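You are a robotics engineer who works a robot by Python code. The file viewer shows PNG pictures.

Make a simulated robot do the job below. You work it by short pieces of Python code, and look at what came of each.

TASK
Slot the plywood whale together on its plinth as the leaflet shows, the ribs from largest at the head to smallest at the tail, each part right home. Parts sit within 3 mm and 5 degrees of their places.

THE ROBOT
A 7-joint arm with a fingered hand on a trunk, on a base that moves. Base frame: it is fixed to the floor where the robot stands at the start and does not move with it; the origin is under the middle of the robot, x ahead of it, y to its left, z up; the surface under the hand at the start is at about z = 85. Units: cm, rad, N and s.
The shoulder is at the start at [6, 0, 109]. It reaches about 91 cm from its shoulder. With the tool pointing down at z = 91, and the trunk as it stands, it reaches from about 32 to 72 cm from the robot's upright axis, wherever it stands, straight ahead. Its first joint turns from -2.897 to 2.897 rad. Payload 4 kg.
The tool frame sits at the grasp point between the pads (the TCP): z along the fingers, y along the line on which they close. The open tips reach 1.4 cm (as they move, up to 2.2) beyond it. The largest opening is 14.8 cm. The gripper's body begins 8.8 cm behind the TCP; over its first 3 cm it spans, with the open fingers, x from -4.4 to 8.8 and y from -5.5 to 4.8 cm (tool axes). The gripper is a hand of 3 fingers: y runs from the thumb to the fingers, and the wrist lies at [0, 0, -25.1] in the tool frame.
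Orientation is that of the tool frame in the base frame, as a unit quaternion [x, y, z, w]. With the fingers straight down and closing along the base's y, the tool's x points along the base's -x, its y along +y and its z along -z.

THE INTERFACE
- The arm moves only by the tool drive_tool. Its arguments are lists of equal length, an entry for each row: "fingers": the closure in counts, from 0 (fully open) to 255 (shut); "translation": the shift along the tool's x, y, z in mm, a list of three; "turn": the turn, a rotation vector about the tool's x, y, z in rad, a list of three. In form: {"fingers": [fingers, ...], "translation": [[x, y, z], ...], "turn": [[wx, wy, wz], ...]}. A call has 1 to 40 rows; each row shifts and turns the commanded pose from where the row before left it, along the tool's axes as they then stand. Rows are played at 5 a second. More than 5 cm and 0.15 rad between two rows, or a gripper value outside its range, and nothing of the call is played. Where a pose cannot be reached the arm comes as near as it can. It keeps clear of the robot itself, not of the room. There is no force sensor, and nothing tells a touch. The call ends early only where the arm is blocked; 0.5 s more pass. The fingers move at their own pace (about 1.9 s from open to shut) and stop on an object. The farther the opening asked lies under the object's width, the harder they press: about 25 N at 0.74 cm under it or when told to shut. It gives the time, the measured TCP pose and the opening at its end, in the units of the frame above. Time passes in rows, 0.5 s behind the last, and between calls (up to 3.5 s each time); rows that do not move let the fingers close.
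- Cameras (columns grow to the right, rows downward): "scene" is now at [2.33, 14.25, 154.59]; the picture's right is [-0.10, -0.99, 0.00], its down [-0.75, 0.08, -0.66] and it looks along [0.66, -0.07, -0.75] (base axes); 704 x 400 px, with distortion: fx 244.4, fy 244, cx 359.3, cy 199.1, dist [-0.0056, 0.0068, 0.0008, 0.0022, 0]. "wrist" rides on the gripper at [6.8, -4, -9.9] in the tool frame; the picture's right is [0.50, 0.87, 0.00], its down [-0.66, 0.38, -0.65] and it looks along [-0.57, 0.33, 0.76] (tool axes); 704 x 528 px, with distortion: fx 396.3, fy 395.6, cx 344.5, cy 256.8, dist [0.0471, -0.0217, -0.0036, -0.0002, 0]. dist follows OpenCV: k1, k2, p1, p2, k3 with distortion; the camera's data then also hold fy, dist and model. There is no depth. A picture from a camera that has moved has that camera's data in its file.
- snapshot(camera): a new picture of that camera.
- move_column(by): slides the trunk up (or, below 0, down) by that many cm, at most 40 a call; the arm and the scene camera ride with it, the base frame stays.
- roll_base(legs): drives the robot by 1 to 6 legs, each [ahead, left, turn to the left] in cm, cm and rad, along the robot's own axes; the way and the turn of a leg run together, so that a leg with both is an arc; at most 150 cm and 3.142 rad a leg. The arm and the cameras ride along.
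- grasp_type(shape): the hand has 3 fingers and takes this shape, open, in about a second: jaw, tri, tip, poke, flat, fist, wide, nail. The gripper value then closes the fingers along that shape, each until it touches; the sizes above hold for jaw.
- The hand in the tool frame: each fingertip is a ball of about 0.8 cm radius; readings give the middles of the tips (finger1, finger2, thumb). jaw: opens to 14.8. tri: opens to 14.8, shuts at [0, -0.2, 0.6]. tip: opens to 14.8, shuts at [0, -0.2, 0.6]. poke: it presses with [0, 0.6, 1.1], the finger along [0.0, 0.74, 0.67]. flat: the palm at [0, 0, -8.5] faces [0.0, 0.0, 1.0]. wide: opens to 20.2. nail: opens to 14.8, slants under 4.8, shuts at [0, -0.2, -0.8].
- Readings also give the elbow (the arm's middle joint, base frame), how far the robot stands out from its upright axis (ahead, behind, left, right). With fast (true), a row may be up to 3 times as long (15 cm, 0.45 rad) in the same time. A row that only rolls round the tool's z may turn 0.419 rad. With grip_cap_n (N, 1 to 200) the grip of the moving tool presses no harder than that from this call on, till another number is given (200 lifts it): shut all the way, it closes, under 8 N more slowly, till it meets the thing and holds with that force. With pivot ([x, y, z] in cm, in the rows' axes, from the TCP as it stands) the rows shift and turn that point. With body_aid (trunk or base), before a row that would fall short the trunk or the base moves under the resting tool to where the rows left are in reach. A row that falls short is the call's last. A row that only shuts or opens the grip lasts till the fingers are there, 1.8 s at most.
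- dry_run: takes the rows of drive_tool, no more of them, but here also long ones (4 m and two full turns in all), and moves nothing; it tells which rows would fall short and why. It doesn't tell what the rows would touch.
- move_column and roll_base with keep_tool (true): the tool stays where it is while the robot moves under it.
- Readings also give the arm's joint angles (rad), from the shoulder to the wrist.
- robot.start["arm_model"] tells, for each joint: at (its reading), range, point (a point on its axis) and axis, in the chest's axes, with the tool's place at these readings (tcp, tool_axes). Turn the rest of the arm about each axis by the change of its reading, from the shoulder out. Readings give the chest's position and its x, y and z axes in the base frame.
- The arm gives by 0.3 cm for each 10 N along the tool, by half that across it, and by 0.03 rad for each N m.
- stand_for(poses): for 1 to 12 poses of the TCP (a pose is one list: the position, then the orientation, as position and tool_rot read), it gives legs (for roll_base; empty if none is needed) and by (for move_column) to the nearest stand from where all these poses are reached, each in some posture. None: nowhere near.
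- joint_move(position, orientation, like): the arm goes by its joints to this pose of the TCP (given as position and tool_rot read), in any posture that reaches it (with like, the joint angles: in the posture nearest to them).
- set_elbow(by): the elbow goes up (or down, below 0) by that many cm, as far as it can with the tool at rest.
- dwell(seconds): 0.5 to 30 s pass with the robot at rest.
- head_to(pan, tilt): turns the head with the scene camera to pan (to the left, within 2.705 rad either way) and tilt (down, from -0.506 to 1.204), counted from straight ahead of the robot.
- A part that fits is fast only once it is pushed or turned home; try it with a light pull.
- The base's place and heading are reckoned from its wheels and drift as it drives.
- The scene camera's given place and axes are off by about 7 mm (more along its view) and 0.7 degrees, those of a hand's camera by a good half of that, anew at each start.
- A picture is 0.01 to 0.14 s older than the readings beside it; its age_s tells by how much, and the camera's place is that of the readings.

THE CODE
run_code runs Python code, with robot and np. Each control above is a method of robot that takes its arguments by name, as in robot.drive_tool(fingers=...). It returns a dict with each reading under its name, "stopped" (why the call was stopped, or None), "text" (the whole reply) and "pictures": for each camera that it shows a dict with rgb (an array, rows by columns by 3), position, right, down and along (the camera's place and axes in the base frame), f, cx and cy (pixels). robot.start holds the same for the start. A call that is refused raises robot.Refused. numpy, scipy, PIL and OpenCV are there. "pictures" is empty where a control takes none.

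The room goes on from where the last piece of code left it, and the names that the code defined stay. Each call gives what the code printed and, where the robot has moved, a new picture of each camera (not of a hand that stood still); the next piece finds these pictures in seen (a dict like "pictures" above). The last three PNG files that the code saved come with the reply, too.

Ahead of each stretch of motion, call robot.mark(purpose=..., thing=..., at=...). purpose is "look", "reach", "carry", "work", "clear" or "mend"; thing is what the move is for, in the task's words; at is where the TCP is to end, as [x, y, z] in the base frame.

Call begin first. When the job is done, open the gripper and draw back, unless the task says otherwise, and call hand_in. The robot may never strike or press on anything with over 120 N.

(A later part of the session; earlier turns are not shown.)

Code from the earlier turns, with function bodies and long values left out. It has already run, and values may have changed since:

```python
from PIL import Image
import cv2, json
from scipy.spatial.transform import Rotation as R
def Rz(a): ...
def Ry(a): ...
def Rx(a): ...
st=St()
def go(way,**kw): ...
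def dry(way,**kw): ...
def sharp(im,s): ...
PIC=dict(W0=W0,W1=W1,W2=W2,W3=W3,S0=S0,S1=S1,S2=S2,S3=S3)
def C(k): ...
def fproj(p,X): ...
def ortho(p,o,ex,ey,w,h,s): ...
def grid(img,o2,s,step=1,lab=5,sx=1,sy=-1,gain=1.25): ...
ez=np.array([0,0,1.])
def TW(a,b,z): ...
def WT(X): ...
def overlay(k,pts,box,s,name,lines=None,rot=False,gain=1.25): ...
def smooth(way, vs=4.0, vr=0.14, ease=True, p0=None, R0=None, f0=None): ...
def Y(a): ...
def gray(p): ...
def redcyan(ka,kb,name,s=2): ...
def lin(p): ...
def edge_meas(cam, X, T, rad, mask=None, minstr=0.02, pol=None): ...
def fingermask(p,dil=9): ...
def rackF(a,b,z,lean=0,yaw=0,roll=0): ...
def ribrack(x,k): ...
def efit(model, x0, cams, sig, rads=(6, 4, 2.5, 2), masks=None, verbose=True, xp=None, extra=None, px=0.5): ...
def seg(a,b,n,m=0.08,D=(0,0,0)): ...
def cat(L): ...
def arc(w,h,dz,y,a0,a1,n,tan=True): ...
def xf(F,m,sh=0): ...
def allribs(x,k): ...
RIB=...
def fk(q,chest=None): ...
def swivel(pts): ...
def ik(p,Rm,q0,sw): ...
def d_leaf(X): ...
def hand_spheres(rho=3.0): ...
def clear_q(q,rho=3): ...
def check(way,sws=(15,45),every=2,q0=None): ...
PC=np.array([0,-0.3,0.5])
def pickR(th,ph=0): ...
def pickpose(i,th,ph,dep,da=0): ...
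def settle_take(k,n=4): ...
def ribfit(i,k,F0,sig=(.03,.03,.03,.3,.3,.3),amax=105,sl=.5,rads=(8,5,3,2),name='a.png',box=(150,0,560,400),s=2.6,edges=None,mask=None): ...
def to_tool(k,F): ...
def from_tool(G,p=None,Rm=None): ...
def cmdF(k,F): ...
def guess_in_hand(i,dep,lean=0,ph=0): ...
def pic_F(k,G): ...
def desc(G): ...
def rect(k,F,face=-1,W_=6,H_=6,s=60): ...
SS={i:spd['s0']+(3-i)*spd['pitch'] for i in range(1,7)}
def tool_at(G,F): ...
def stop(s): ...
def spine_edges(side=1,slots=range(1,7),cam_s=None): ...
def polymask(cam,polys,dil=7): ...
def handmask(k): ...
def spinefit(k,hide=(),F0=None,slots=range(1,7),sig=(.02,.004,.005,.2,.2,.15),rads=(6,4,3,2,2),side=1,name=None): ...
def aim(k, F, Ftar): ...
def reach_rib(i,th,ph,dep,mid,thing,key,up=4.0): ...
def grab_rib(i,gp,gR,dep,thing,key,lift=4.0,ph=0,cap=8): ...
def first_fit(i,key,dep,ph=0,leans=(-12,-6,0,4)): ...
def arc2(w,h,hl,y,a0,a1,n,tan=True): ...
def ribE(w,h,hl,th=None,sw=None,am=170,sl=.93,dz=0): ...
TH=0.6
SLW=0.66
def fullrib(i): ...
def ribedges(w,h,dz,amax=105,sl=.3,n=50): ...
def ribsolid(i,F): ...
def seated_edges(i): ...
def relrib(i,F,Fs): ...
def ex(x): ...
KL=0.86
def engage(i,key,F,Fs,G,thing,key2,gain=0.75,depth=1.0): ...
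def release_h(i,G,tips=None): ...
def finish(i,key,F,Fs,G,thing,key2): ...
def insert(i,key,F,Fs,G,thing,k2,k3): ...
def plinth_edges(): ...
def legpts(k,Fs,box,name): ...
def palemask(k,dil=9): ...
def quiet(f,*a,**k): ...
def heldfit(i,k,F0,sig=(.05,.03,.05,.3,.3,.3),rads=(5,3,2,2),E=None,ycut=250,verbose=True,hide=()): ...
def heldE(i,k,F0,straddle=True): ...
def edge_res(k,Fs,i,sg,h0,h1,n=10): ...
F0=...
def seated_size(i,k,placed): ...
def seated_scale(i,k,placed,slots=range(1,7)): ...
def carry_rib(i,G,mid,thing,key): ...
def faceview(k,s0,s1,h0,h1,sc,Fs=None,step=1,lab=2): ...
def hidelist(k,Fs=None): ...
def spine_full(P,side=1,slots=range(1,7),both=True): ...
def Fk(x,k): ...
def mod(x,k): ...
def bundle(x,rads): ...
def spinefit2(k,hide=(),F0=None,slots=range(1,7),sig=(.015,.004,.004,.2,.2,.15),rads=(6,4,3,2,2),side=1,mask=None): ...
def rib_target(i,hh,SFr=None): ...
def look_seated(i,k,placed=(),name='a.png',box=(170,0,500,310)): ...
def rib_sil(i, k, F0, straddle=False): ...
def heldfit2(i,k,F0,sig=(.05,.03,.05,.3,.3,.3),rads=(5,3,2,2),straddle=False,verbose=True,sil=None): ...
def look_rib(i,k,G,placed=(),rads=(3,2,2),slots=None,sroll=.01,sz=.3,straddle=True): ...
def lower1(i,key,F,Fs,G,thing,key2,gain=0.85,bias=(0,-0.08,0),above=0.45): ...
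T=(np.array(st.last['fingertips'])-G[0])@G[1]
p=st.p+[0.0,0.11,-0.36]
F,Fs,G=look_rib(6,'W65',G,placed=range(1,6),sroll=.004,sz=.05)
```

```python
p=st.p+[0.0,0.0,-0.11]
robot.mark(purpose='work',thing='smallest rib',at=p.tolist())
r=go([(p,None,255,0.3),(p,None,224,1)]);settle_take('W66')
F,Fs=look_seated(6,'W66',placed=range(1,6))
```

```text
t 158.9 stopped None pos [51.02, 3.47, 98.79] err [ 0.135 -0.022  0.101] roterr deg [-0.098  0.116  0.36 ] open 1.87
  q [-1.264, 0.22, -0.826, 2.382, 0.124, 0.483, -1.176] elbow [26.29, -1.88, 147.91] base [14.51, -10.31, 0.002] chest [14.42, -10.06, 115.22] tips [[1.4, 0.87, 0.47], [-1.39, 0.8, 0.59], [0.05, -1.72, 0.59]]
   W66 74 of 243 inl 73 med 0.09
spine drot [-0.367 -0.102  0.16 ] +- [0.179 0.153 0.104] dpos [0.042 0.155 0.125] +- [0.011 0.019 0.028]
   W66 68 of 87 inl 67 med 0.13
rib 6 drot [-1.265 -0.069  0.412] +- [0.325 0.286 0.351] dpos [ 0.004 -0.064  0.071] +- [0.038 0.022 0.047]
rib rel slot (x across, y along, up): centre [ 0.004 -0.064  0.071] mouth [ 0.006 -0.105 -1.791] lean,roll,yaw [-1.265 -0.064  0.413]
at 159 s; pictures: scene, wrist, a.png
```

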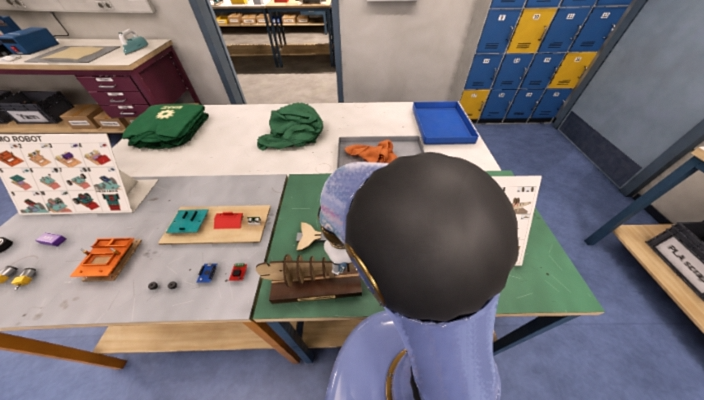

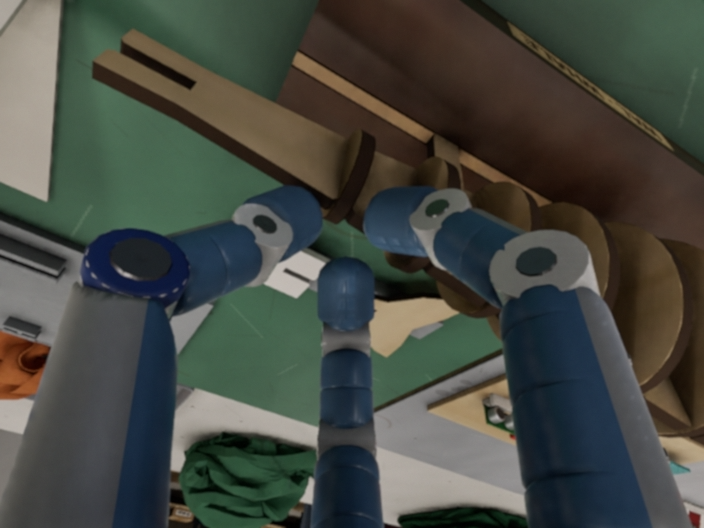

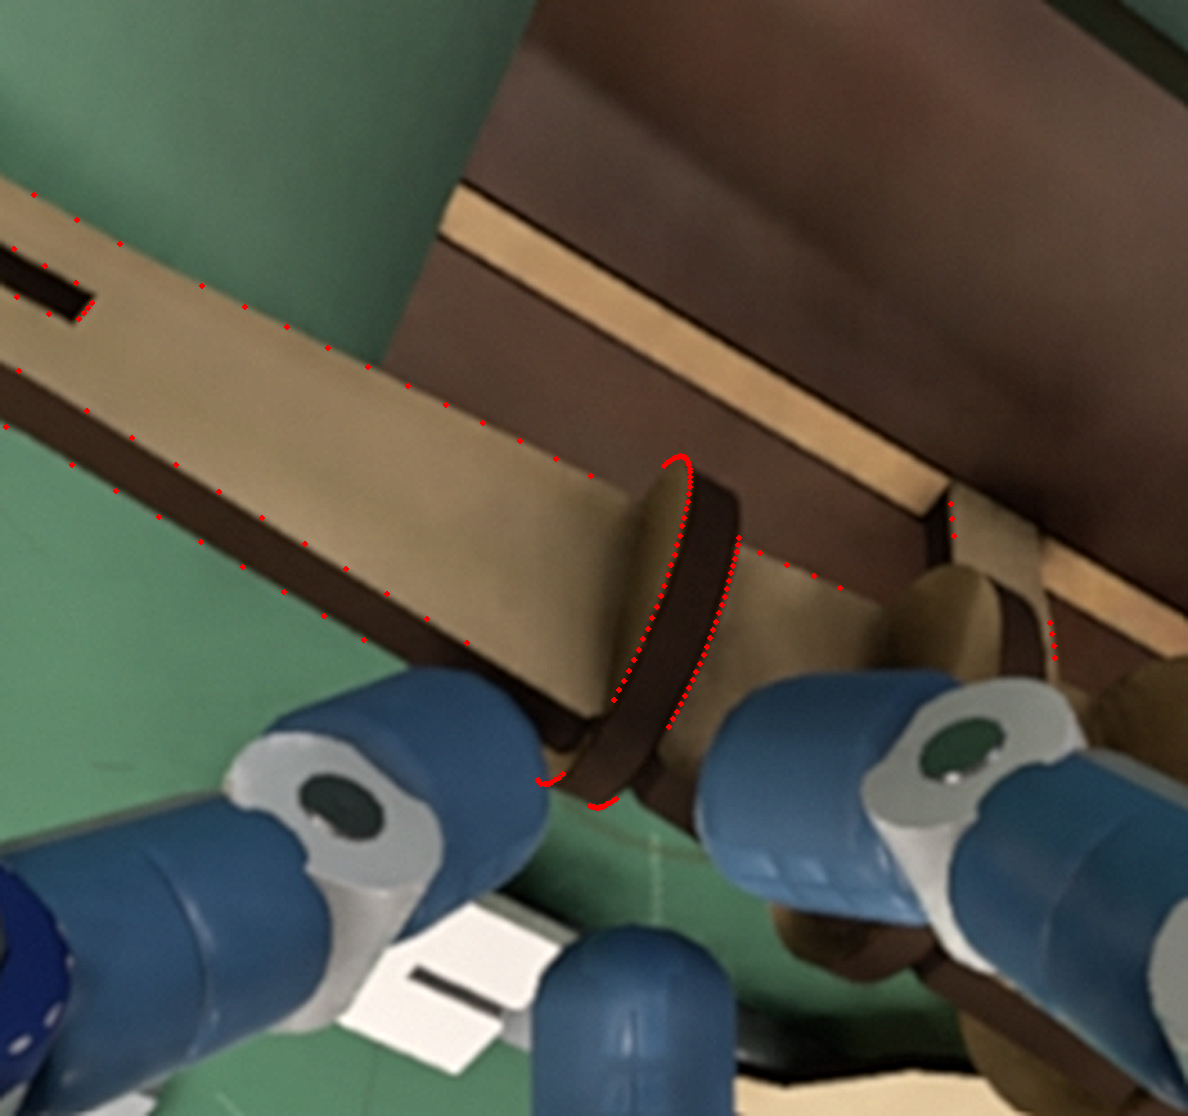

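```python
def rackview(k,a,b0,b1,z0,z1,sc,lab=2):
    o=TW(a,b0,z1);ex=TW(a,b0-1,z1)-o
    return grid(ortho(C(k),o,ex,-ez,b0-b1,z1-z0,sc),(b0,z1),sc,1,lab,sx=-1,gain=1.3)
ks_=('W3','W4','W5','W22','W35','W36a','W44','W55')
ims=[rackview(k,18.0,-29,-39.5,85.5,95.5,45) for k in ks_]
Image.fromarray(np.vstack([np.hstack(ims[:4]),np.hstack(ims[4:])])).save('a.png')
```

```text
at 159 s; pictures: a.png
```

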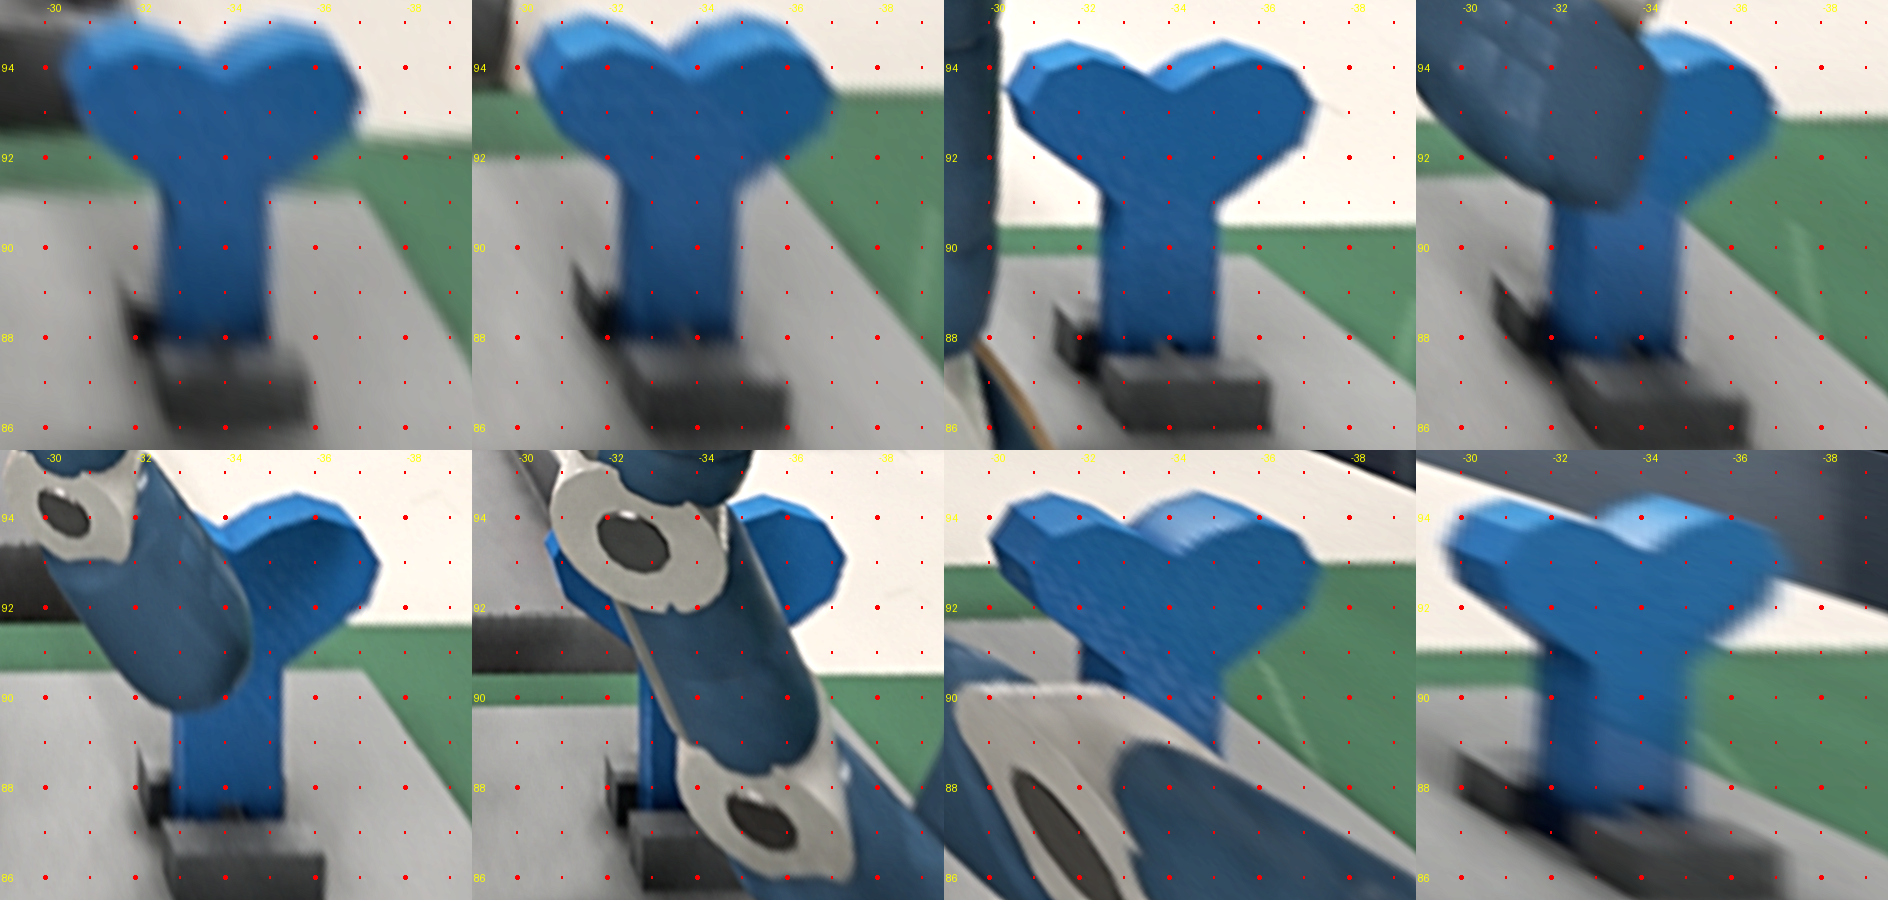

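```python
from matplotlib.path import Path as MPath
def inpoly(P,q):
    x,y=q[:,0][:,None],q[:,1][:,None];a=P;b=np.roll(P,-1,0)
    c=((a[:,1]>y)!=(b[:,1]>y))&(x<(b[:,0]-a[:,0])*(y-a[:,1])/(b[:,1]-a[:,1]+1e-12)+a[:,0]);return c.sum(1)%2==1
def plate_plan(P,cl,dens=4,t=TH,skip=()):
    # P: CCW polygon in local (x,z); cl: camera in local coords (y = thickness). Returns list of samples (kind,i,u,y)
    n=len(P);fy=np.sign(cl[1])*t/2;S=[];vis=[]
    for i in range(n):
        a,b=P[i],P[(i+1)%n];d=b-a;nn=np.array([d[1],-d[0]]);vis.append((cl[[0,2]]-a)@nn>0)
    for i in range(n):
        if i in skip: continue
        a,b=P[i],P[(i+1)%n];L=np.linalg.norm(b-a);m=max(1,int(L*dens))
        for u in (np.arange(m)+.5)/m*(1-min(.25/L,.6))+min(.125/L,.3):
            S.append((1 if vis[i] else 0,i,u,fy))
            if vis[i]: S.append((2,i,u,-fy))
        d0=a-P[i-1];d1=b-a
        if vis[i]!=vis[i-1] and d0[0]*d1[1]-d0[1]*d1[0]>0:
            for y in(-.15,0,.15): S.append((3,i,0,y))
    S=np.array(S);X=plate_pts(P,S)[0];ok=np.ones(len(S),bool)
    for f in np.linspace(.15,1,8):
        tt=(fy-X[:,1])*f/(cl[1]-X[:,1]);Q=X+(cl-X)*tt[:,None]
        ok&=~(inpoly(P,Q[:,[0,2]])&(S[:,0]>=2))
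    return S[ok]
def plate_pts(P,S):
    i=S[:,1].astype(int);a=P[i];b=P[(i+1)%len(P)];q=a+(b-a)*S[:,2:3];d=(b-a)/np.linalg.norm(b-a,axis=1)[:,None]
    X=np.c_[q[:,0],S[:,3],q[:,1]];T=np.c_[d[:,0],np.zeros(len(S)),d[:,1]];T[S[:,0]==3]=[0,1,0]
    return X,T,np.zeros_like(X)
def mirror(H): # H: right half, bottom to top (CCW), may begin/end on the axis
    H=np.array(H,float);L=H[::-1]*[-1,1]
    if abs(H[-1,0])<1e-9: L=L[1:]
    if abs(H[0,0])<1e-9: L=L[:-1]
    return np.vstack([H,L])
def spoutP(v):
    w=SLW/2;c=.15;sl=v[11]
    return mirror([(w,0),(w,-sl+c),(w+c,-sl),(v[0],-sl),(v[0],v[1]),(v[2],v[3]),(v[4],v[5]),(v[6],v[7]),(v[8],v[9]),(0,v[10])])
SP0=np.array([1.1,3.0,2.9,4.45,3.25,5.3,2.7,6.1,1.45,6.4,5.55,1.6])
def gmask(k,dil=7):
    # fingers only: grey-blue, unlike the saturated blue spout
    a=cv2.GaussianBlur(PIC[k]['rgb'],(0,0),1.5).astype(float)
    m=((a[...,2]>a[...,0]*1.35+4)&(a[...,2]>a[...,1]*1.03)&(a[...,2]<a[...,0]*2.9+5)).astype(np.uint8)
    m=cv2.morphologyEx(m,cv2.MORPH_OPEN,np.ones((7,7),np.uint8));m=cv2.morphologyEx(m,cv2.MORPH_CLOSE,np.ones((45,45),np.uint8))
    return cv2.dilate(m,np.ones((dil,dil),np.uint8))>0
F0=rackF(18.3,-34.2,87.7,0,0.5)
ims=[]
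for k in ks_:
    P=spoutP(SP0);S=plate_plan(P,F0[1].T@(C(k)['position']-F0[0]));X=xf(F0,plate_pts(P,S))[0];q=fproj(C(k),X);m=gmask(k)
    ok=~m[q[:,1].round().astype(int).clip(0,527),q[:,0].round().astype(int).clip(0,703)]
    c_=q.mean(0).astype(int);ims.append(np.array(overlay(k,X[ok],(c_[0]-90,c_[1]-90,c_[0]+90,c_[1]+90),2.7,None)))
Image.fromarray(np.vstack([np.hstack(ims[:4]),np.hstack(ims[4:])])).save('a.png')
```

```text
Traceback (most recent call last):
  File "code130", line 2, in <module>
    from matplotlib.path import Path as MPath
ModuleNotFoundError: No module named 'matplotlib'
at 159 s; pictures: none, as the robot has not moved
```

```python
def inpoly(P,q):
    x,y=q[:,0][:,None],q[:,1][:,None];a=P;b=np.roll(P,-1,0)
    c=((a[:,1]>y)!=(b[:,1]>y))&(x<(b[:,0]-a[:,0])*(y-a[:,1])/(b[:,1]-a[:,1]+1e-12)+a[:,0]);return c.sum(1)%2==1
def plate_plan(P,cl,dens=4,t=TH,skip=()):
    n=len(P);fy=np.sign(cl[1])*t/2;S=[];vis=[]
    for i in range(n):
        a,b=P[i],P[(i+1)%n];d=b-a;nn=np.array([d[1],-d[0]]);vis.append((cl[[0,2]]-a)@nn>0)
    for i in range(n):
        if i in skip: continue
        a,b=P[i],P[(i+1)%n];L=np.linalg.norm(b-a);m=max(1,int(L*dens))
        for u in (np.arange(m)+.5)/m*(1-min(.25/L,.6))+min(.125/L,.3):
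            S.append((1 if vis[i] else 0,i,u,fy))
            if vis[i]: S.append((2,i,u,-fy))
        d0=a-P[i-1];d1=b-a
        if vis[i]!=vis[i-1] and d0[0]*d1[1]-d0[1]*d1[0]>0:
            for y in(-.15,0,.15): S.append((3,i,0,y))
    S=np.array(S);X=plate_pts(P,S)[0];ok=np.ones(len(S),bool)
    for f in np.linspace(.15,1,8):
        tt=(fy-X[:,1])*f/(cl[1]-X[:,1]);Q=X+(cl-X)*tt[:,None]
        ok&=~(inpoly(P,Q[:,[0,2]])&(S[:,0]>=2))
    return S[ok]
def plate_pts(P,S):
    i=S[:,1].astype(int);a=P[i];b=P[(i+1)%len(P)];q=a+(b-a)*S[:,2:3];d=(b-a)/np.linalg.norm(b-a,axis=1)[:,None]
    X=np.c_[q[:,0],S[:,3],q[:,1]];T=np.c_[d[:,0],np.zeros(len(S)),d[:,1]];T[S[:,0]==3]=[0,1,0]
    return X,T,np.zeros_like(X)
def mirror(H):
    H=np.array(H,float);L=H[::-1]*[-1,1]
    if abs(H[-1,0])<1e-9: L=L[1:]
    if abs(H[0,0])<1e-9: L=L[:-1]
    return np.vstack([H,L])
def spoutP(v):
    w=SLW/2;c=.15;sl=v[11]
    return mirror([(w,0),(w,-sl+c),(w+c,-sl),(v[0],-sl),(v[0],v[1]),(v[2],v[3]),(v[4],v[5]),(v[6],v[7]),(v[8],v[9]),(0,v[10])])
SP0=np.array([1.1,3.0,2.9,4.45,3.25,5.3,2.7,6.1,1.45,6.4,5.55,1.6])
def gmask(k,dil=7):
    a=cv2.GaussianBlur(PIC[k]['rgb'],(0,0),1.5).astype(float)
    m=((a[...,2]>a[...,0]*1.35+4)&(a[...,2]>a[...,1]*1.03)&(a[...,2]<a[...,0]*2.9+5)&(a[...,2]<a[...,1]*1.45)).astype(np.uint8)
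    m=cv2.morphologyEx(m,cv2.MORPH_OPEN,np.ones((9,9),np.uint8));m=cv2.morphologyEx(m,cv2.MORPH_CLOSE,np.ones((35,35),np.uint8))
    return cv2.dilate(m,np.ones((dil,dil),np.uint8))>0
F0=rackF(18.3,-34.2,87.7,0,0.5)
ims=[]
for k in ks_:
    P=spoutP(SP0);S=plate_plan(P,F0[1].T@(C(k)['position']-F0[0]));X=xf(F0,plate_pts(P,S))[0];q=fproj(C(k),X);m=gmask(k)
    ok=~m[q[:,1].round().astype(int).clip(0,527),q[:,0].round().astype(int).clip(0,703)]
    c_=q.mean(0).astype(int);ims.append(np.array(overlay(k,X[ok][::2],(c_[0]-90,c_[1]-90,c_[0]+90,c_[1]+90),2.7,None)))
Image.fromarray(np.vstack([np.hstack(ims[:4]),np.hstack(ims[4:])])).save('a.png')
```

```text
at 159 s; pictures: a.png
```

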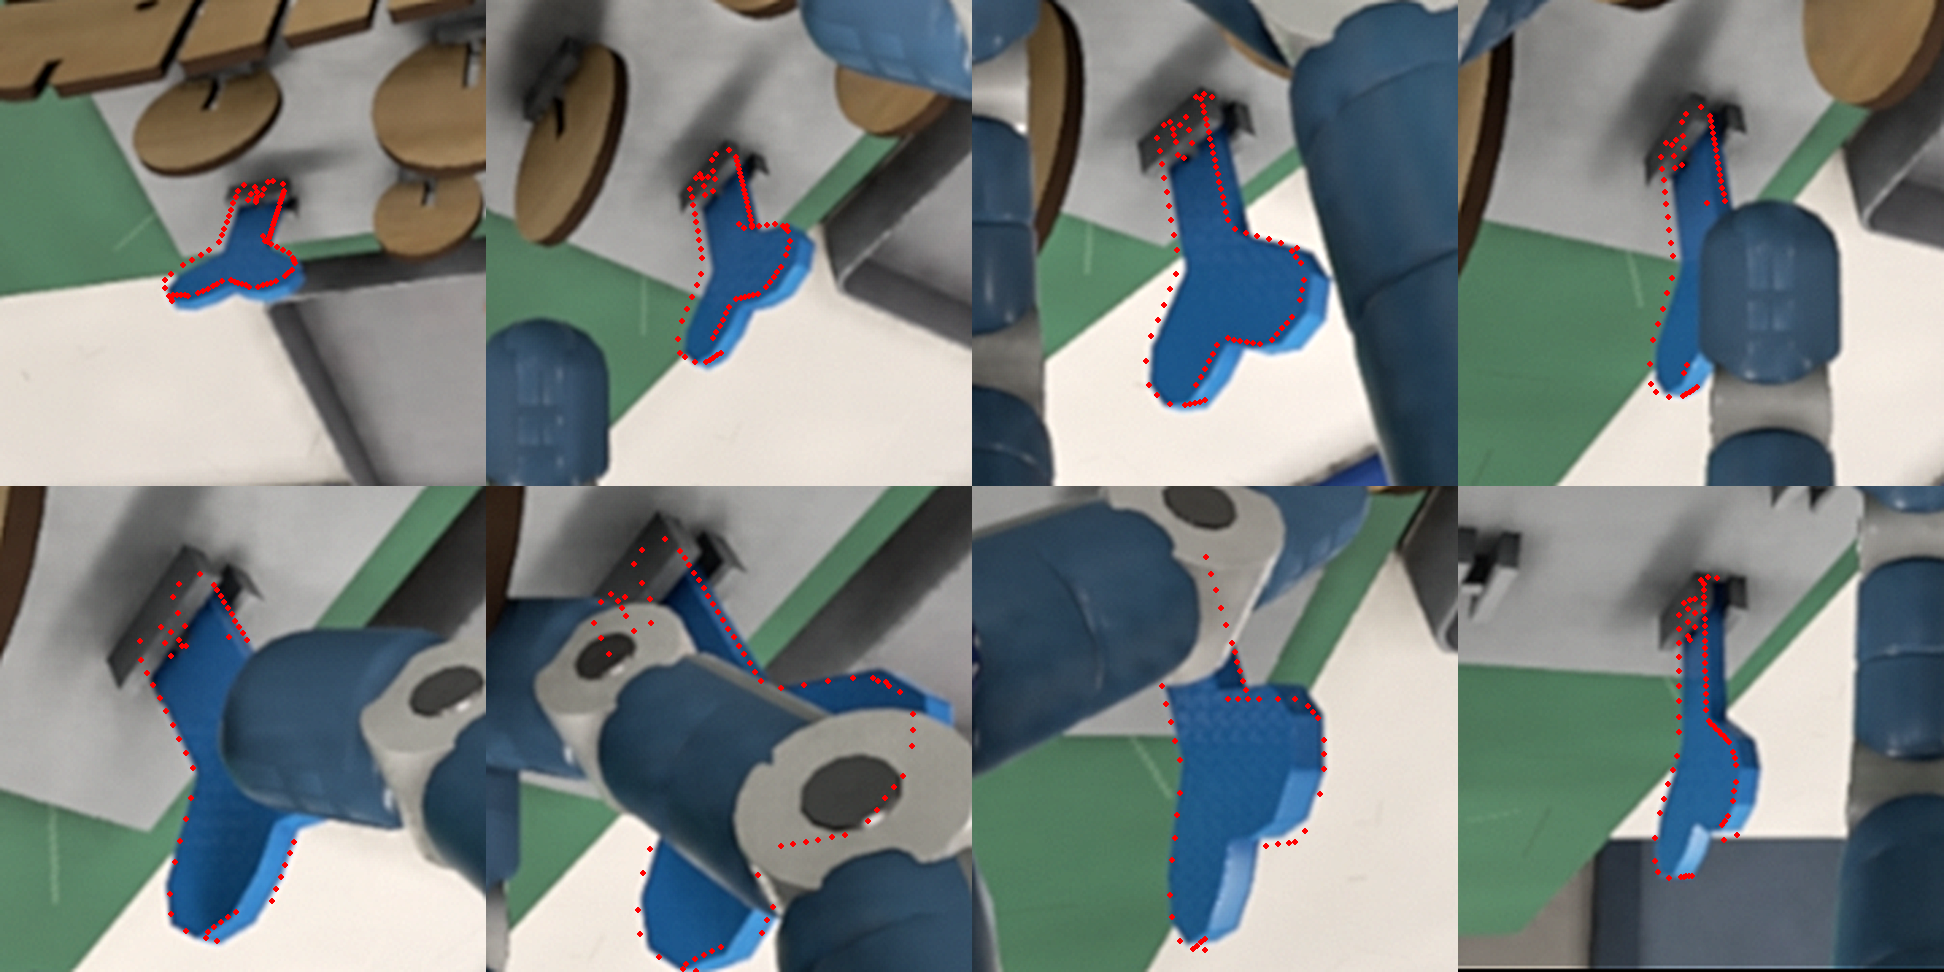

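```python
def multi_plate(Pf,v0,vsig,F0,ks,psig,keepf=None,maskf=None,rads=(8,5,3,2,2),csig=(.002,.002,.002,.08,.08,.08),dens=4,extra=None,t=TH):
    nv=len(v0);cams={k:C(k) for k in ks}
    def Fm(x): y=x[nv:nv+6];return F0[0]+F0[1]@y[3:],F0[1]@R.from_rotvec(y[:3]).as_matrix()
    def Fk(x,k):
        y=x[nv+6+6*ks.index(k):][:6];F=Fm(x);Rr=R.from_rotvec(y[:3]).as_matrix();c=cams[k]['position']
        return c+Rr@(F[0]-c)+y[3:],Rr@F[1]
    xp=np.r_[v0,np.zeros(6+6*len(ks))];x=xp.copy();sig=np.r_[vsig,psig,np.tile(csig,len(ks))];MK={k:maskf(k) for k in ks} if maskf else None
    for rad in rads:
        M={};PLN={}
        for k,c in cams.items():
            F=Fk(x,k);P=Pf(x[:nv]);S=plate_plan(P,F[1].T@(c['position']-F[0]),dens,t)
            if keepf: S=S[keepf(plate_pts(P,S)[0],S,k)]
            X,T,D=xf(F,plate_pts(P,S));q,n,ok=edge_meas(c,X,T,rad,MK[k] if MK else None,minstr=0.04);PLN[k]=S[ok];M[k]=(q[ok],n[ok])
        sc=max(.5,rad/4)
        pts=lambda x,k:xf(Fk(x,k),plate_pts(Pf(x[:nv]),PLN[k]))[0]
        res=lambda x,k:((fproj(cams[k],pts(x,k))-M[k][0])*M[k][1]).sum(1)/sc
        for it in range(5):
            H=np.diag(1/sig**2);g=(x-xp)/sig**2
            for j,k in enumerate(ks):
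                e=res(x,k);idx=list(range(nv+6))+list(range(nv+6+6*j,nv+12+6*j));J=np.zeros((len(e),len(idx)))
                for a,ii in enumerate(idx):
                    y=x.copy();y[ii]+=1e-4;J[:,a]=(res(y,k)-e)/1e-4
                w=1/(1+e*e/2);H[np.ix_(idx,idx)]+=J.T@(J*w[:,None]);g[idx]+=J.T@(w*e)
            x=x-np.linalg.solve(H,g)
    sd=np.sqrt(np.diag(np.linalg.inv(H)))
    print('shape',np.round(x[:nv],2),'\n  +-',np.round(sd[:nv],2));print('drot',np.round(np.degrees(x[nv:nv+3]),2),'dpos',np.round(x[nv+3:nv+6],2),'+-',np.round(sd[nv+3:nv+6],2))
    for j,k in enumerate(ks): print(' ',k,len(PLN[k]),'med %.2f'%np.median(abs(res(x,k))*sc),np.round(x[nv+9+6*j:nv+12+6*j],2),end=';')
    print()
    return x[:nv],Fm(x),{k:pts(x,k) for k in ks},{k:Fk(x,k) for k in ks}
def sheet(PTS,half=90,s=2.7,cols=4,name='a.png',every=1):
    ims=[]
    for k,X in PTS.items():
        q=fproj(C(k),X);c_=((q.min(0)+q.max(0))/2).astype(int);ims.append(np.array(overlay(k,X[::every],(c_[0]-half,c_[1]-half,c_[0]+half,c_[1]+half),s,None)))
    while len(ims)%cols: ims.append(ims[0]*0)
    Image.fromarray(np.vstack([np.hstack(ims[i:i+cols]) for i in range(0,len(ims),cols)])).save(name)
kk=['W3','W4','W5','W22','W35','W55','W56','W61']
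v,Fsp,PTS,FK=multi_plate(spoutP,SP0,[.3]*11+[.001],rackF(18.45,-34.0,87.7,0,0.5),kk,(.01,.005,.01,.4,.4,.001),keepf=lambda X,S,k:X[:,2]>0.5,maskf=gmask)
print(WT(Fsp[0]));sheet(PTS,every=2)
```

```text
shape [1.1  3.01 2.99 4.42 3.31 5.28 2.79 6.13 1.62 6.46 5.68 1.6 ] 
  +- [0.01 0.06 0.03 0.06 0.02 0.06 0.02 0.05 0.02 0.05 0.05 0.  ]
drot [0.25 0.05 0.  ] dpos [ 0.12 -0.06  0.  ] +- [0.07 0.06 0.  ]
  W3 114 med 0.18 [ 0.07 -0.01  0.03];  W4 114 med 0.10 [0.08 0.04 0.09];  W5 112 med 0.16 [ 0.03 -0.03  0.05];  W22 51 med 0.08 [ 0.04  0.04 -0.02];  W35 57 med 0.07 [-0.09 -0.03 -0.01];  W55 99 med 0.17 [-0.04  0.03 -0.03];  W56 95 med 0.13 [-0.02  0.03 -0.04];  W61 102 med 0.13 [-0.07 -0.07 -0.05];
[ 18.39  -34.117  87.7  ]
at 159 s; pictures: a.png
```

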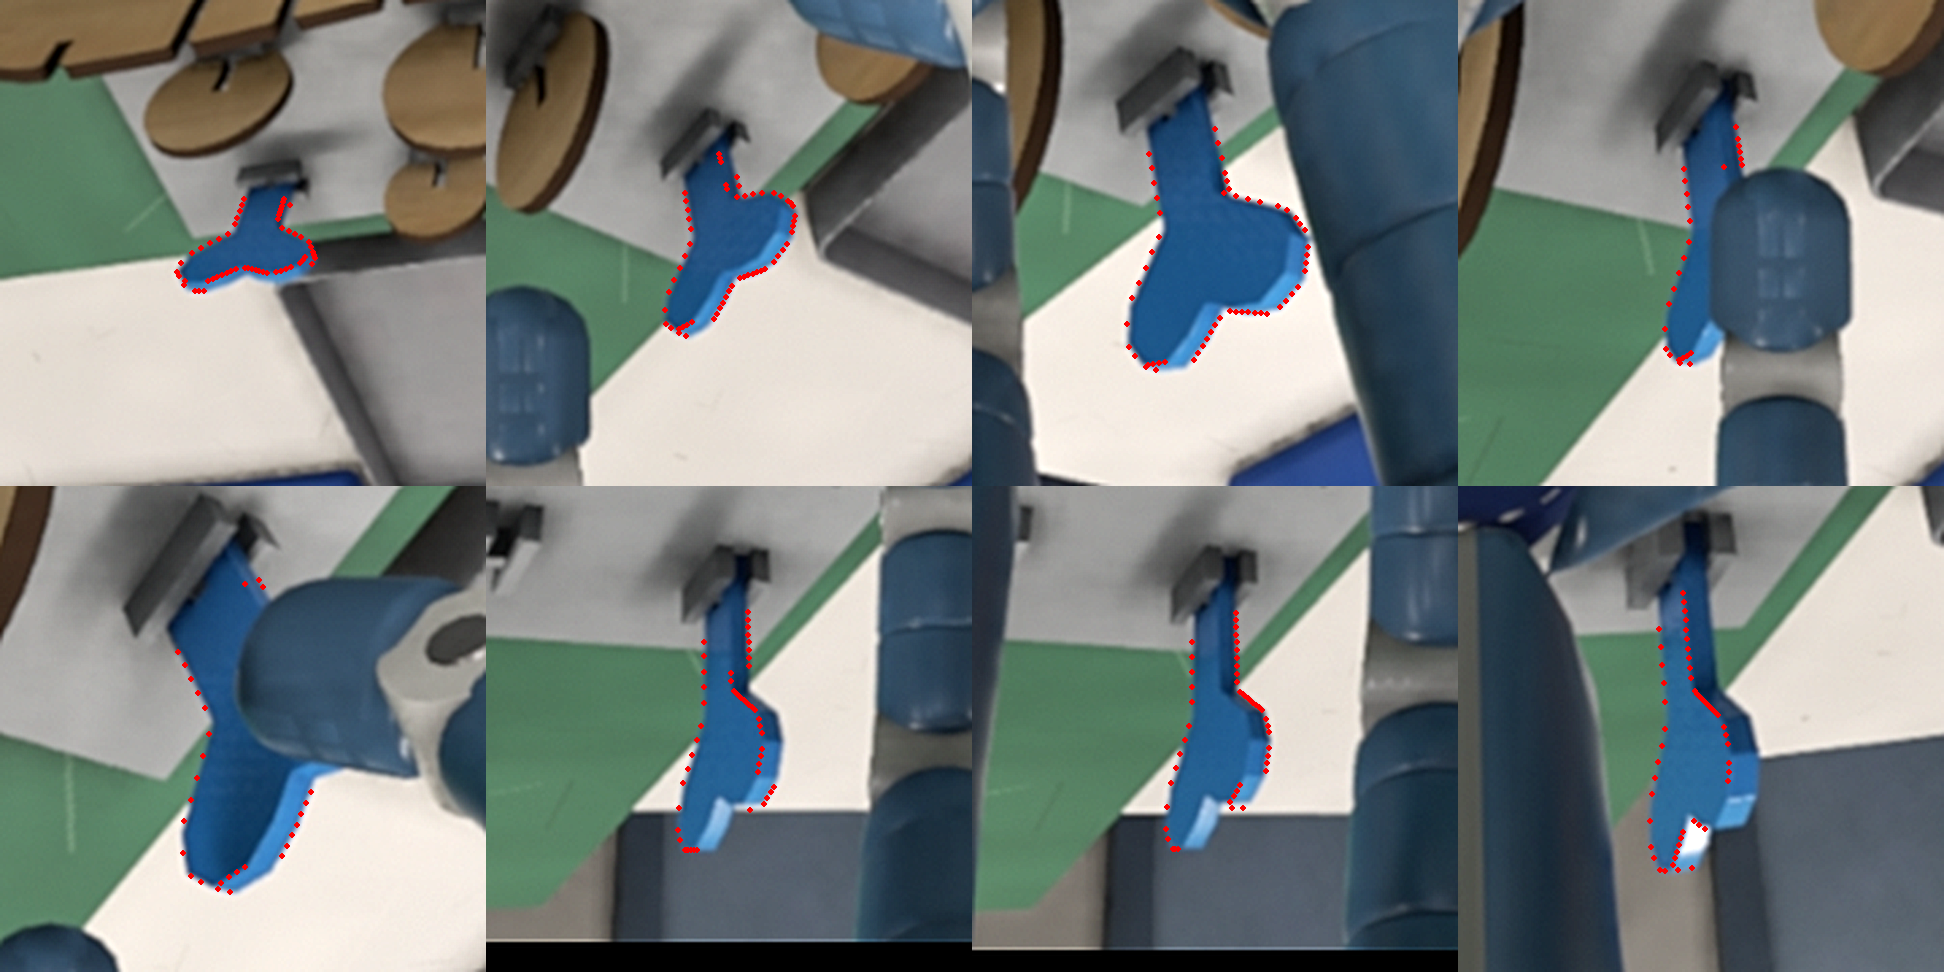

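```python
SPV=v.copy();SPF=Fsp
def spout_pick(th,ph,zl=4.7,Fs_=None):
    Fs_=SPF if Fs_ is None else Fs_;Rp=Rz(0.35)@pickR(th,ph);return Fs_[0]+ez*zl-Rp@PC,Rp
for th,ph in((27,0),(25,0),(24,6),(22,10),(20,15),(29,0)):
    p_,R_=spout_pick(th,ph);print(th,ph,np.round(p_,1));check([(p_,R_,200)],sws=(30,45));check([(p_+[0,0,4],R_,200)],sws=(45,))
```

```text
27 0 [ 93.  -34.4  93. ]
sw 30 arm clr 2.9 hand clr 13.2 ikerr 0.00 maxreach 65.5 q [ 0.225  1.336 -0.541  0.553  0.779  0.907 -0.525]
sw 45 arm clr 2.3 hand clr 13.2 ikerr 0.00 maxreach 65.5 q [ 0.169  1.38  -0.805  0.553  1.063  0.965 -0.579]
sw 45 arm clr 5.1 hand clr 13.5 ikerr 0.00 maxreach 65.6 q [ 0.175  1.328 -0.816  0.529  1.034  1.028 -0.547]
25 0 [ 93.  -34.4  93. ]
sw 30 arm clr 1.9 hand clr 13.9 ikerr 0.00 maxreach 66.3 q [ 0.274  1.417 -0.534  0.348  0.71   1.02  -0.423]
sw 45 arm clr 1.4 hand clr 13.9 ikerr 0.00 maxreach 66.3 q [ 0.238  1.444 -0.797  0.348  0.985  1.054 -0.458]
sw 45 arm clr 3.5 hand clr 14.1 ikerr 0.01 maxreach 66.4 q [ 0.274  1.434 -0.893  0.225  1.045  1.158 -0.394]
24 6 [ 93.  -34.3  93. ]
sw 30 arm clr 2.5 hand clr 14.2 ikerr 0.00 maxreach 66.1 q [ 0.216  1.383 -0.536  0.427  0.593  0.963 -0.389]
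sw 45 arm clr 1.9 hand clr 14.2 ikerr 0.00 maxreach 66.1 q [ 0.173  1.416 -0.8    0.427  0.877  1.    -0.439]
sw 45 arm clr 4.6 hand clr 14.5 ikerr 0.00 maxreach 66.2 q [ 0.19   1.374 -0.806  0.376  0.854  1.077 -0.411]
22 10 [ 93.  -34.3  93. ]
sw 30 arm clr 1.0 hand clr 14.7 ikerr 0.04 maxreach 66.4 q [ 0.233  1.47  -0.598  0.227  0.535  1.066 -0.287]
sw 45 arm clr 0.6 hand clr 14.7 ikerr 0.04 maxreach 66.4 q [ 0.208  1.495 -0.914  0.224  0.863  1.09  -0.317]
sw 45 arm clr 3.5 hand clr 14.9 ikerr 0.11 maxreach 66.4 q [ 0.209  1.433 -0.899  0.225  0.839  1.144 -0.319]
20 15 [ 93.  -34.2  93. ]
sw 30 arm clr 0.7 hand clr 15.0 ikerr 0.24 maxreach 66.4 q [ 0.191  1.482 -0.708  0.223  0.536  1.076 -0.245]
sw 45 arm clr 0.4 hand clr 15.0 ikerr 0.24 maxreach 66.4 q [ 0.174  1.5   -0.931  0.224  0.768  1.091 -0.268]
sw 45 arm clr 3.2 hand clr 15.2 ikerr 0.31 maxreach 66.4 q [ 0.172  1.443 -0.96   0.223  0.792  1.148 -0.28 ]
29 0 [ 92.9 -34.3  93. ]
sw 30 arm clr 3.2 hand clr 12.6 ikerr 0.00 maxreach 64.7 q [ 0.198  1.293 -0.548  0.671  0.844  0.831 -0.604]
sw 45 arm clr 2.5 hand clr 12.6 ikerr 0.00 maxreach 64.7 q [ 0.13   1.346 -0.813  0.671  1.132  0.904 -0.667]
sw 45 arm clr 5.5 hand clr 12.8 ikerr 0.00 maxreach 64.8 q [ 0.132  1.29  -0.826  0.657  1.097  0.963 -0.633]
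at 159 s; pictures: none, as the robot has not moved
```

```python
gp,gR=spout_pick(28,8);check([(gp,gR,200)],sws=(30,45,55))
way=smooth([(st.p+[0.4,-0.3,3.5],st.R,200),((66,2,105.5),Ry(-8)@Y(-28),170),((85,-9,104),Rx(-4)@Ry(-20)@Y(-70),170),((92,-24,101.5),Rx(-7)@Ry(-26)@Y(-90),170),(gp+[0,0,4.5],gR,168)],vs=4,vr=0.14)
check(way,every=1);dr=dry(way)
```

```text
sw 30 arm clr 3.6 hand clr 12.9 ikerr 0.00 maxreach 64.3 q [ 0.135  1.271 -0.552  0.723  0.673  0.75  -0.52 ]
sw 45 arm clr 2.8 hand clr 12.9 ikerr 0.00 maxreach 64.3 q [ 0.062  1.328 -0.817  0.723  0.981  0.82  -0.611]
sw 55 arm clr 2.1 hand clr 12.9 ikerr 0.00 maxreach 64.3 q [ 0.024  1.376 -0.989  0.723  1.17   0.875 -0.65 ]
sw 15 arm clr 7.2 hand clr 7.5 ikerr 0.00 maxreach 64.5 q [ 0.222  1.173 -0.285  0.707  0.32   0.782 -0.384]
sw 45 arm clr 6.1 hand clr 7.5 ikerr 0.00 maxreach 64.5 q [ 0.063  1.266 -0.834  0.707  0.945  0.891 -0.583]
19 rows: every row is in reach
fingertips at the last pose, as now bent (base frame): [[94.1, -33.0, 97.1], [94.0, -35.8, 97.4], [91.9, -34.3, 96.1]]
at 159 s; pictures: scene, wrist
```

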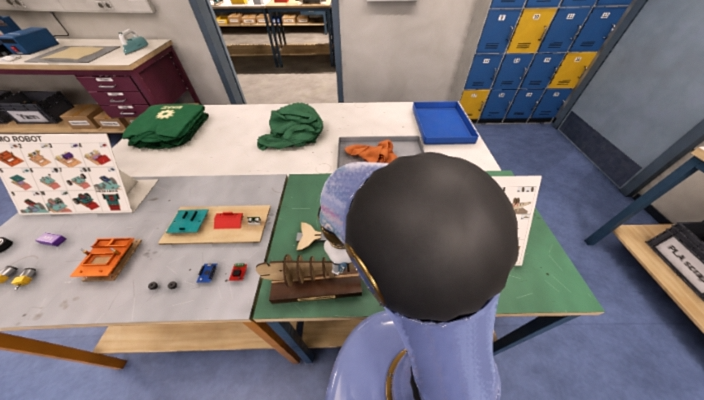

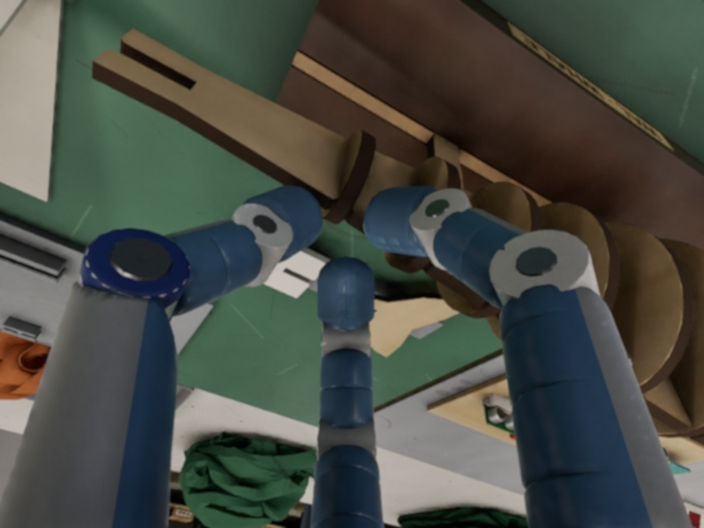

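```python
robot.mark(purpose='reach',thing='spout',at=gp.tolist())
r=go(way,grip_cap_n=8);settle_take('W67')
print(swivel(fk(r['joint angles'])[0]),clear_q(r['joint angles']))
v,Fx_,PTS,FK=multi_plate(spoutP,SPV,[.001]*12,SPF,['W67'],(.005,.005,.01,.3,.3,.3),keepf=lambda X,S,k:X[:,2]>0.3,maskf=gmask,csig=[1e-4]*6)
sheet(PTS,half=120,s=4.5,cols=1)
dl=cmdF('W67',Fx_)[0]-SPF[0];print('offset',dl,WT(Fx_[0]))
```

```text
t 163.2 stopped None pos [93.25, -34.25, 97.29] err [ 0.29   0.02  -0.187] roterr deg [0.249 0.566 0.022] open 5.02
  q [0.084, 1.29, -0.833, 0.651, 0.935, 0.915, -0.555] elbow [52.97, -15.19, 122.54] base [14.51, -10.31, 0.002] chest [14.4, -9.99, 115.53] tips [[2.81, 1.69, 0.62], [-2.79, 1.68, 0.55], [0.02, -3.29, 0.62]]
45.36456514297619 (np.float64(5.976408553610117), np.float64(13.499814635357048))
shape [1.1  3.01 2.99 4.42 3.31 5.28 2.79 6.13 1.62 6.46 5.68 1.6 ] 
  +- [0. 0. 0. 0. 0. 0. 0. 0. 0. 0. 0. 0.]
drot [-0.01 -0.1  -0.45] dpos [0.07 0.1  0.02] +- [0.02 0.02 0.03]
  W67 91 med 0.21 [ 0. -0.  0.];
offset [-0.201 -0.176  0.049] [ 18.495 -34.181  87.723]
at 163 s; pictures: scene, wrist, a.png
```

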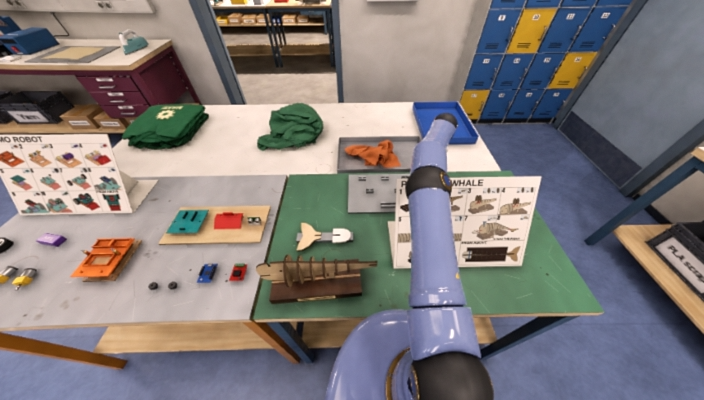

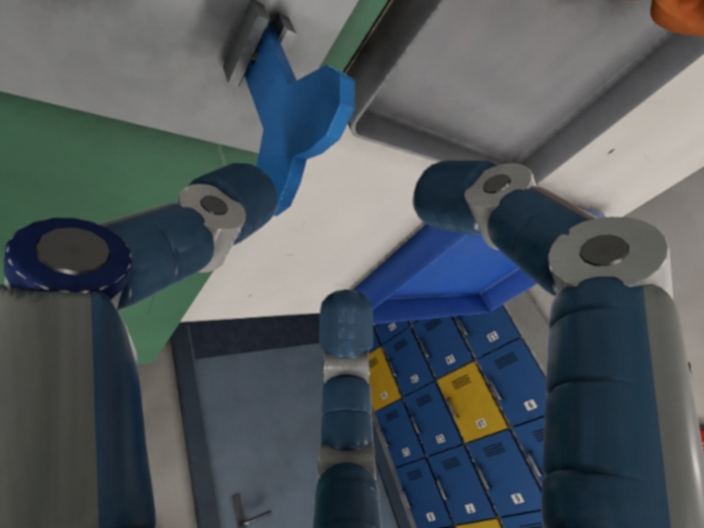

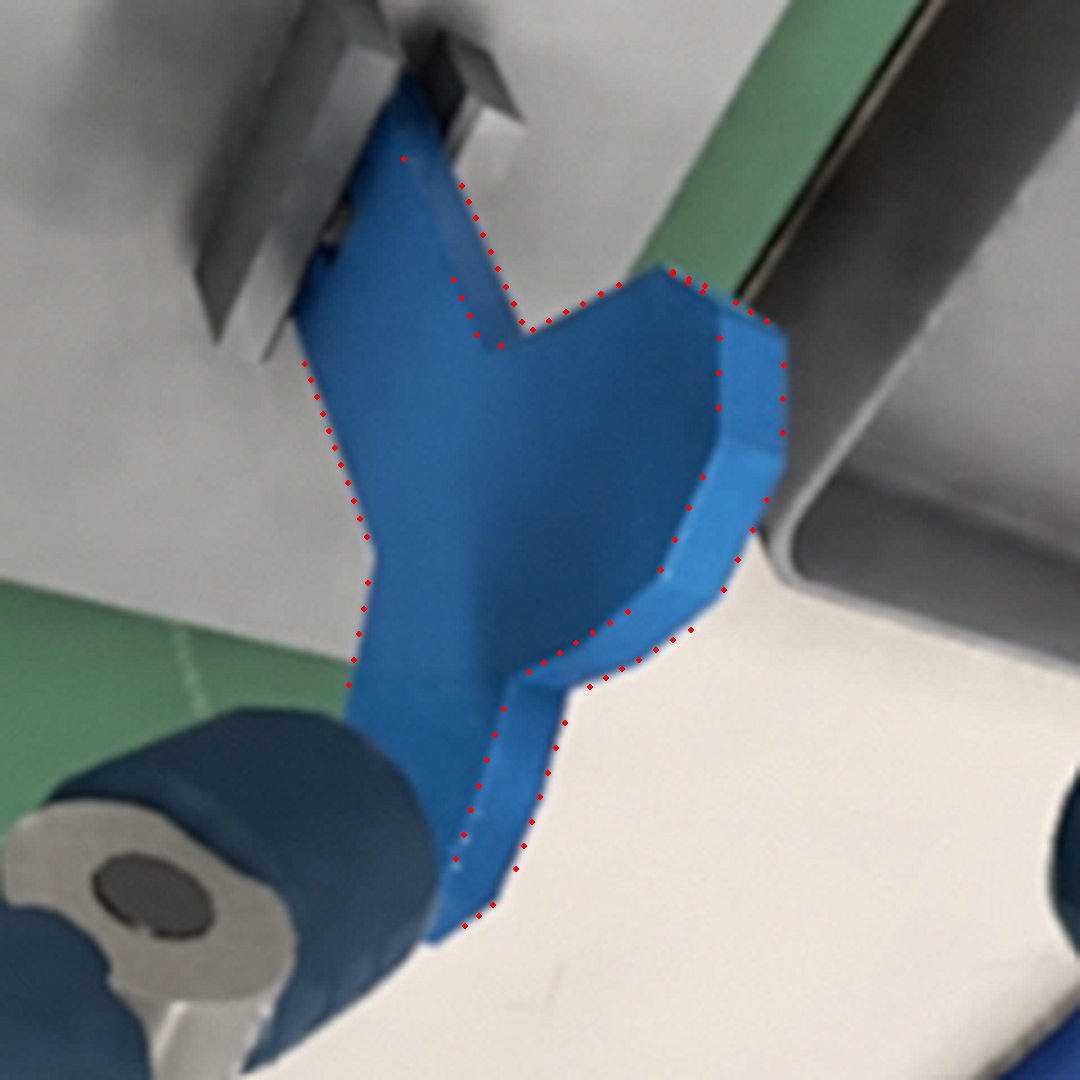

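```python
Fc=cmdF('W67',Fx_);dl=Fc[0]+Fc[1]@[0,0,4.7]-(SPF[0]+ez*4.7);print(dl)
gp=gp+dl*[1,1,.5]+[0,0,0.08]
r=go([(gp+[0,0,1],gR,175,1.8),(gp,gR,195,1),(gp,gR,255,1),(gp,gR,255,1),(gp,gR,255,1)],grip_cap_n=8)
settle_take('W68a')
robot.mark(purpose='carry',thing='spout',at=(gp+[0,0,4]).tolist())
r=go([(gp+[0,0,1.8],gR,255,0.46),(gp+[0,0,4],gR,255,1.2)]);settle_take('W68')
Image.fromarray(np.hstack([np.array(sharp(Image.fromarray(PIC[k]['rgb']).crop((200,0,500,360)),2.8)) for k in('W68a','W68')])).save('b.png')
```

```text
[-0.256 -0.141  0.048]
t 166.1 stopped None pos [92.86, -34.27, 93.0] err [ 0.156  0.141 -0.081] roterr deg [0.215 0.24  0.123] open 0.71
  q [0.073, 1.328, -0.791, 0.71, 0.949, 0.822, -0.599] elbow [53.54, -15.19, 120.95] base [14.51, -10.31, 0.002] chest [14.43, -10.02, 115.53] tips [[0.59, 0.48, 0.56], [-0.64, 0.51, 0.57], [0.0, -1.5, 0.61]]
t 167.8 stopped None pos [92.84, -34.37, 96.99] err [ 0.136  0.041 -0.091] roterr deg [0.223 0.058 0.055] open 0.62
  q [0.072, 1.265, -0.799, 0.712, 0.92, 0.873, -0.585] elbow [53.09, -15.11, 123.15] base [14.51, -10.31, 0.002] chest [14.42, -10.01, 115.53] tips [[0.59, 0.29, 0.56], [-0.6, 0.3, 0.52], [0.03, -1.37, 0.61]]
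at 168 s; pictures: scene, wrist, b.png
```

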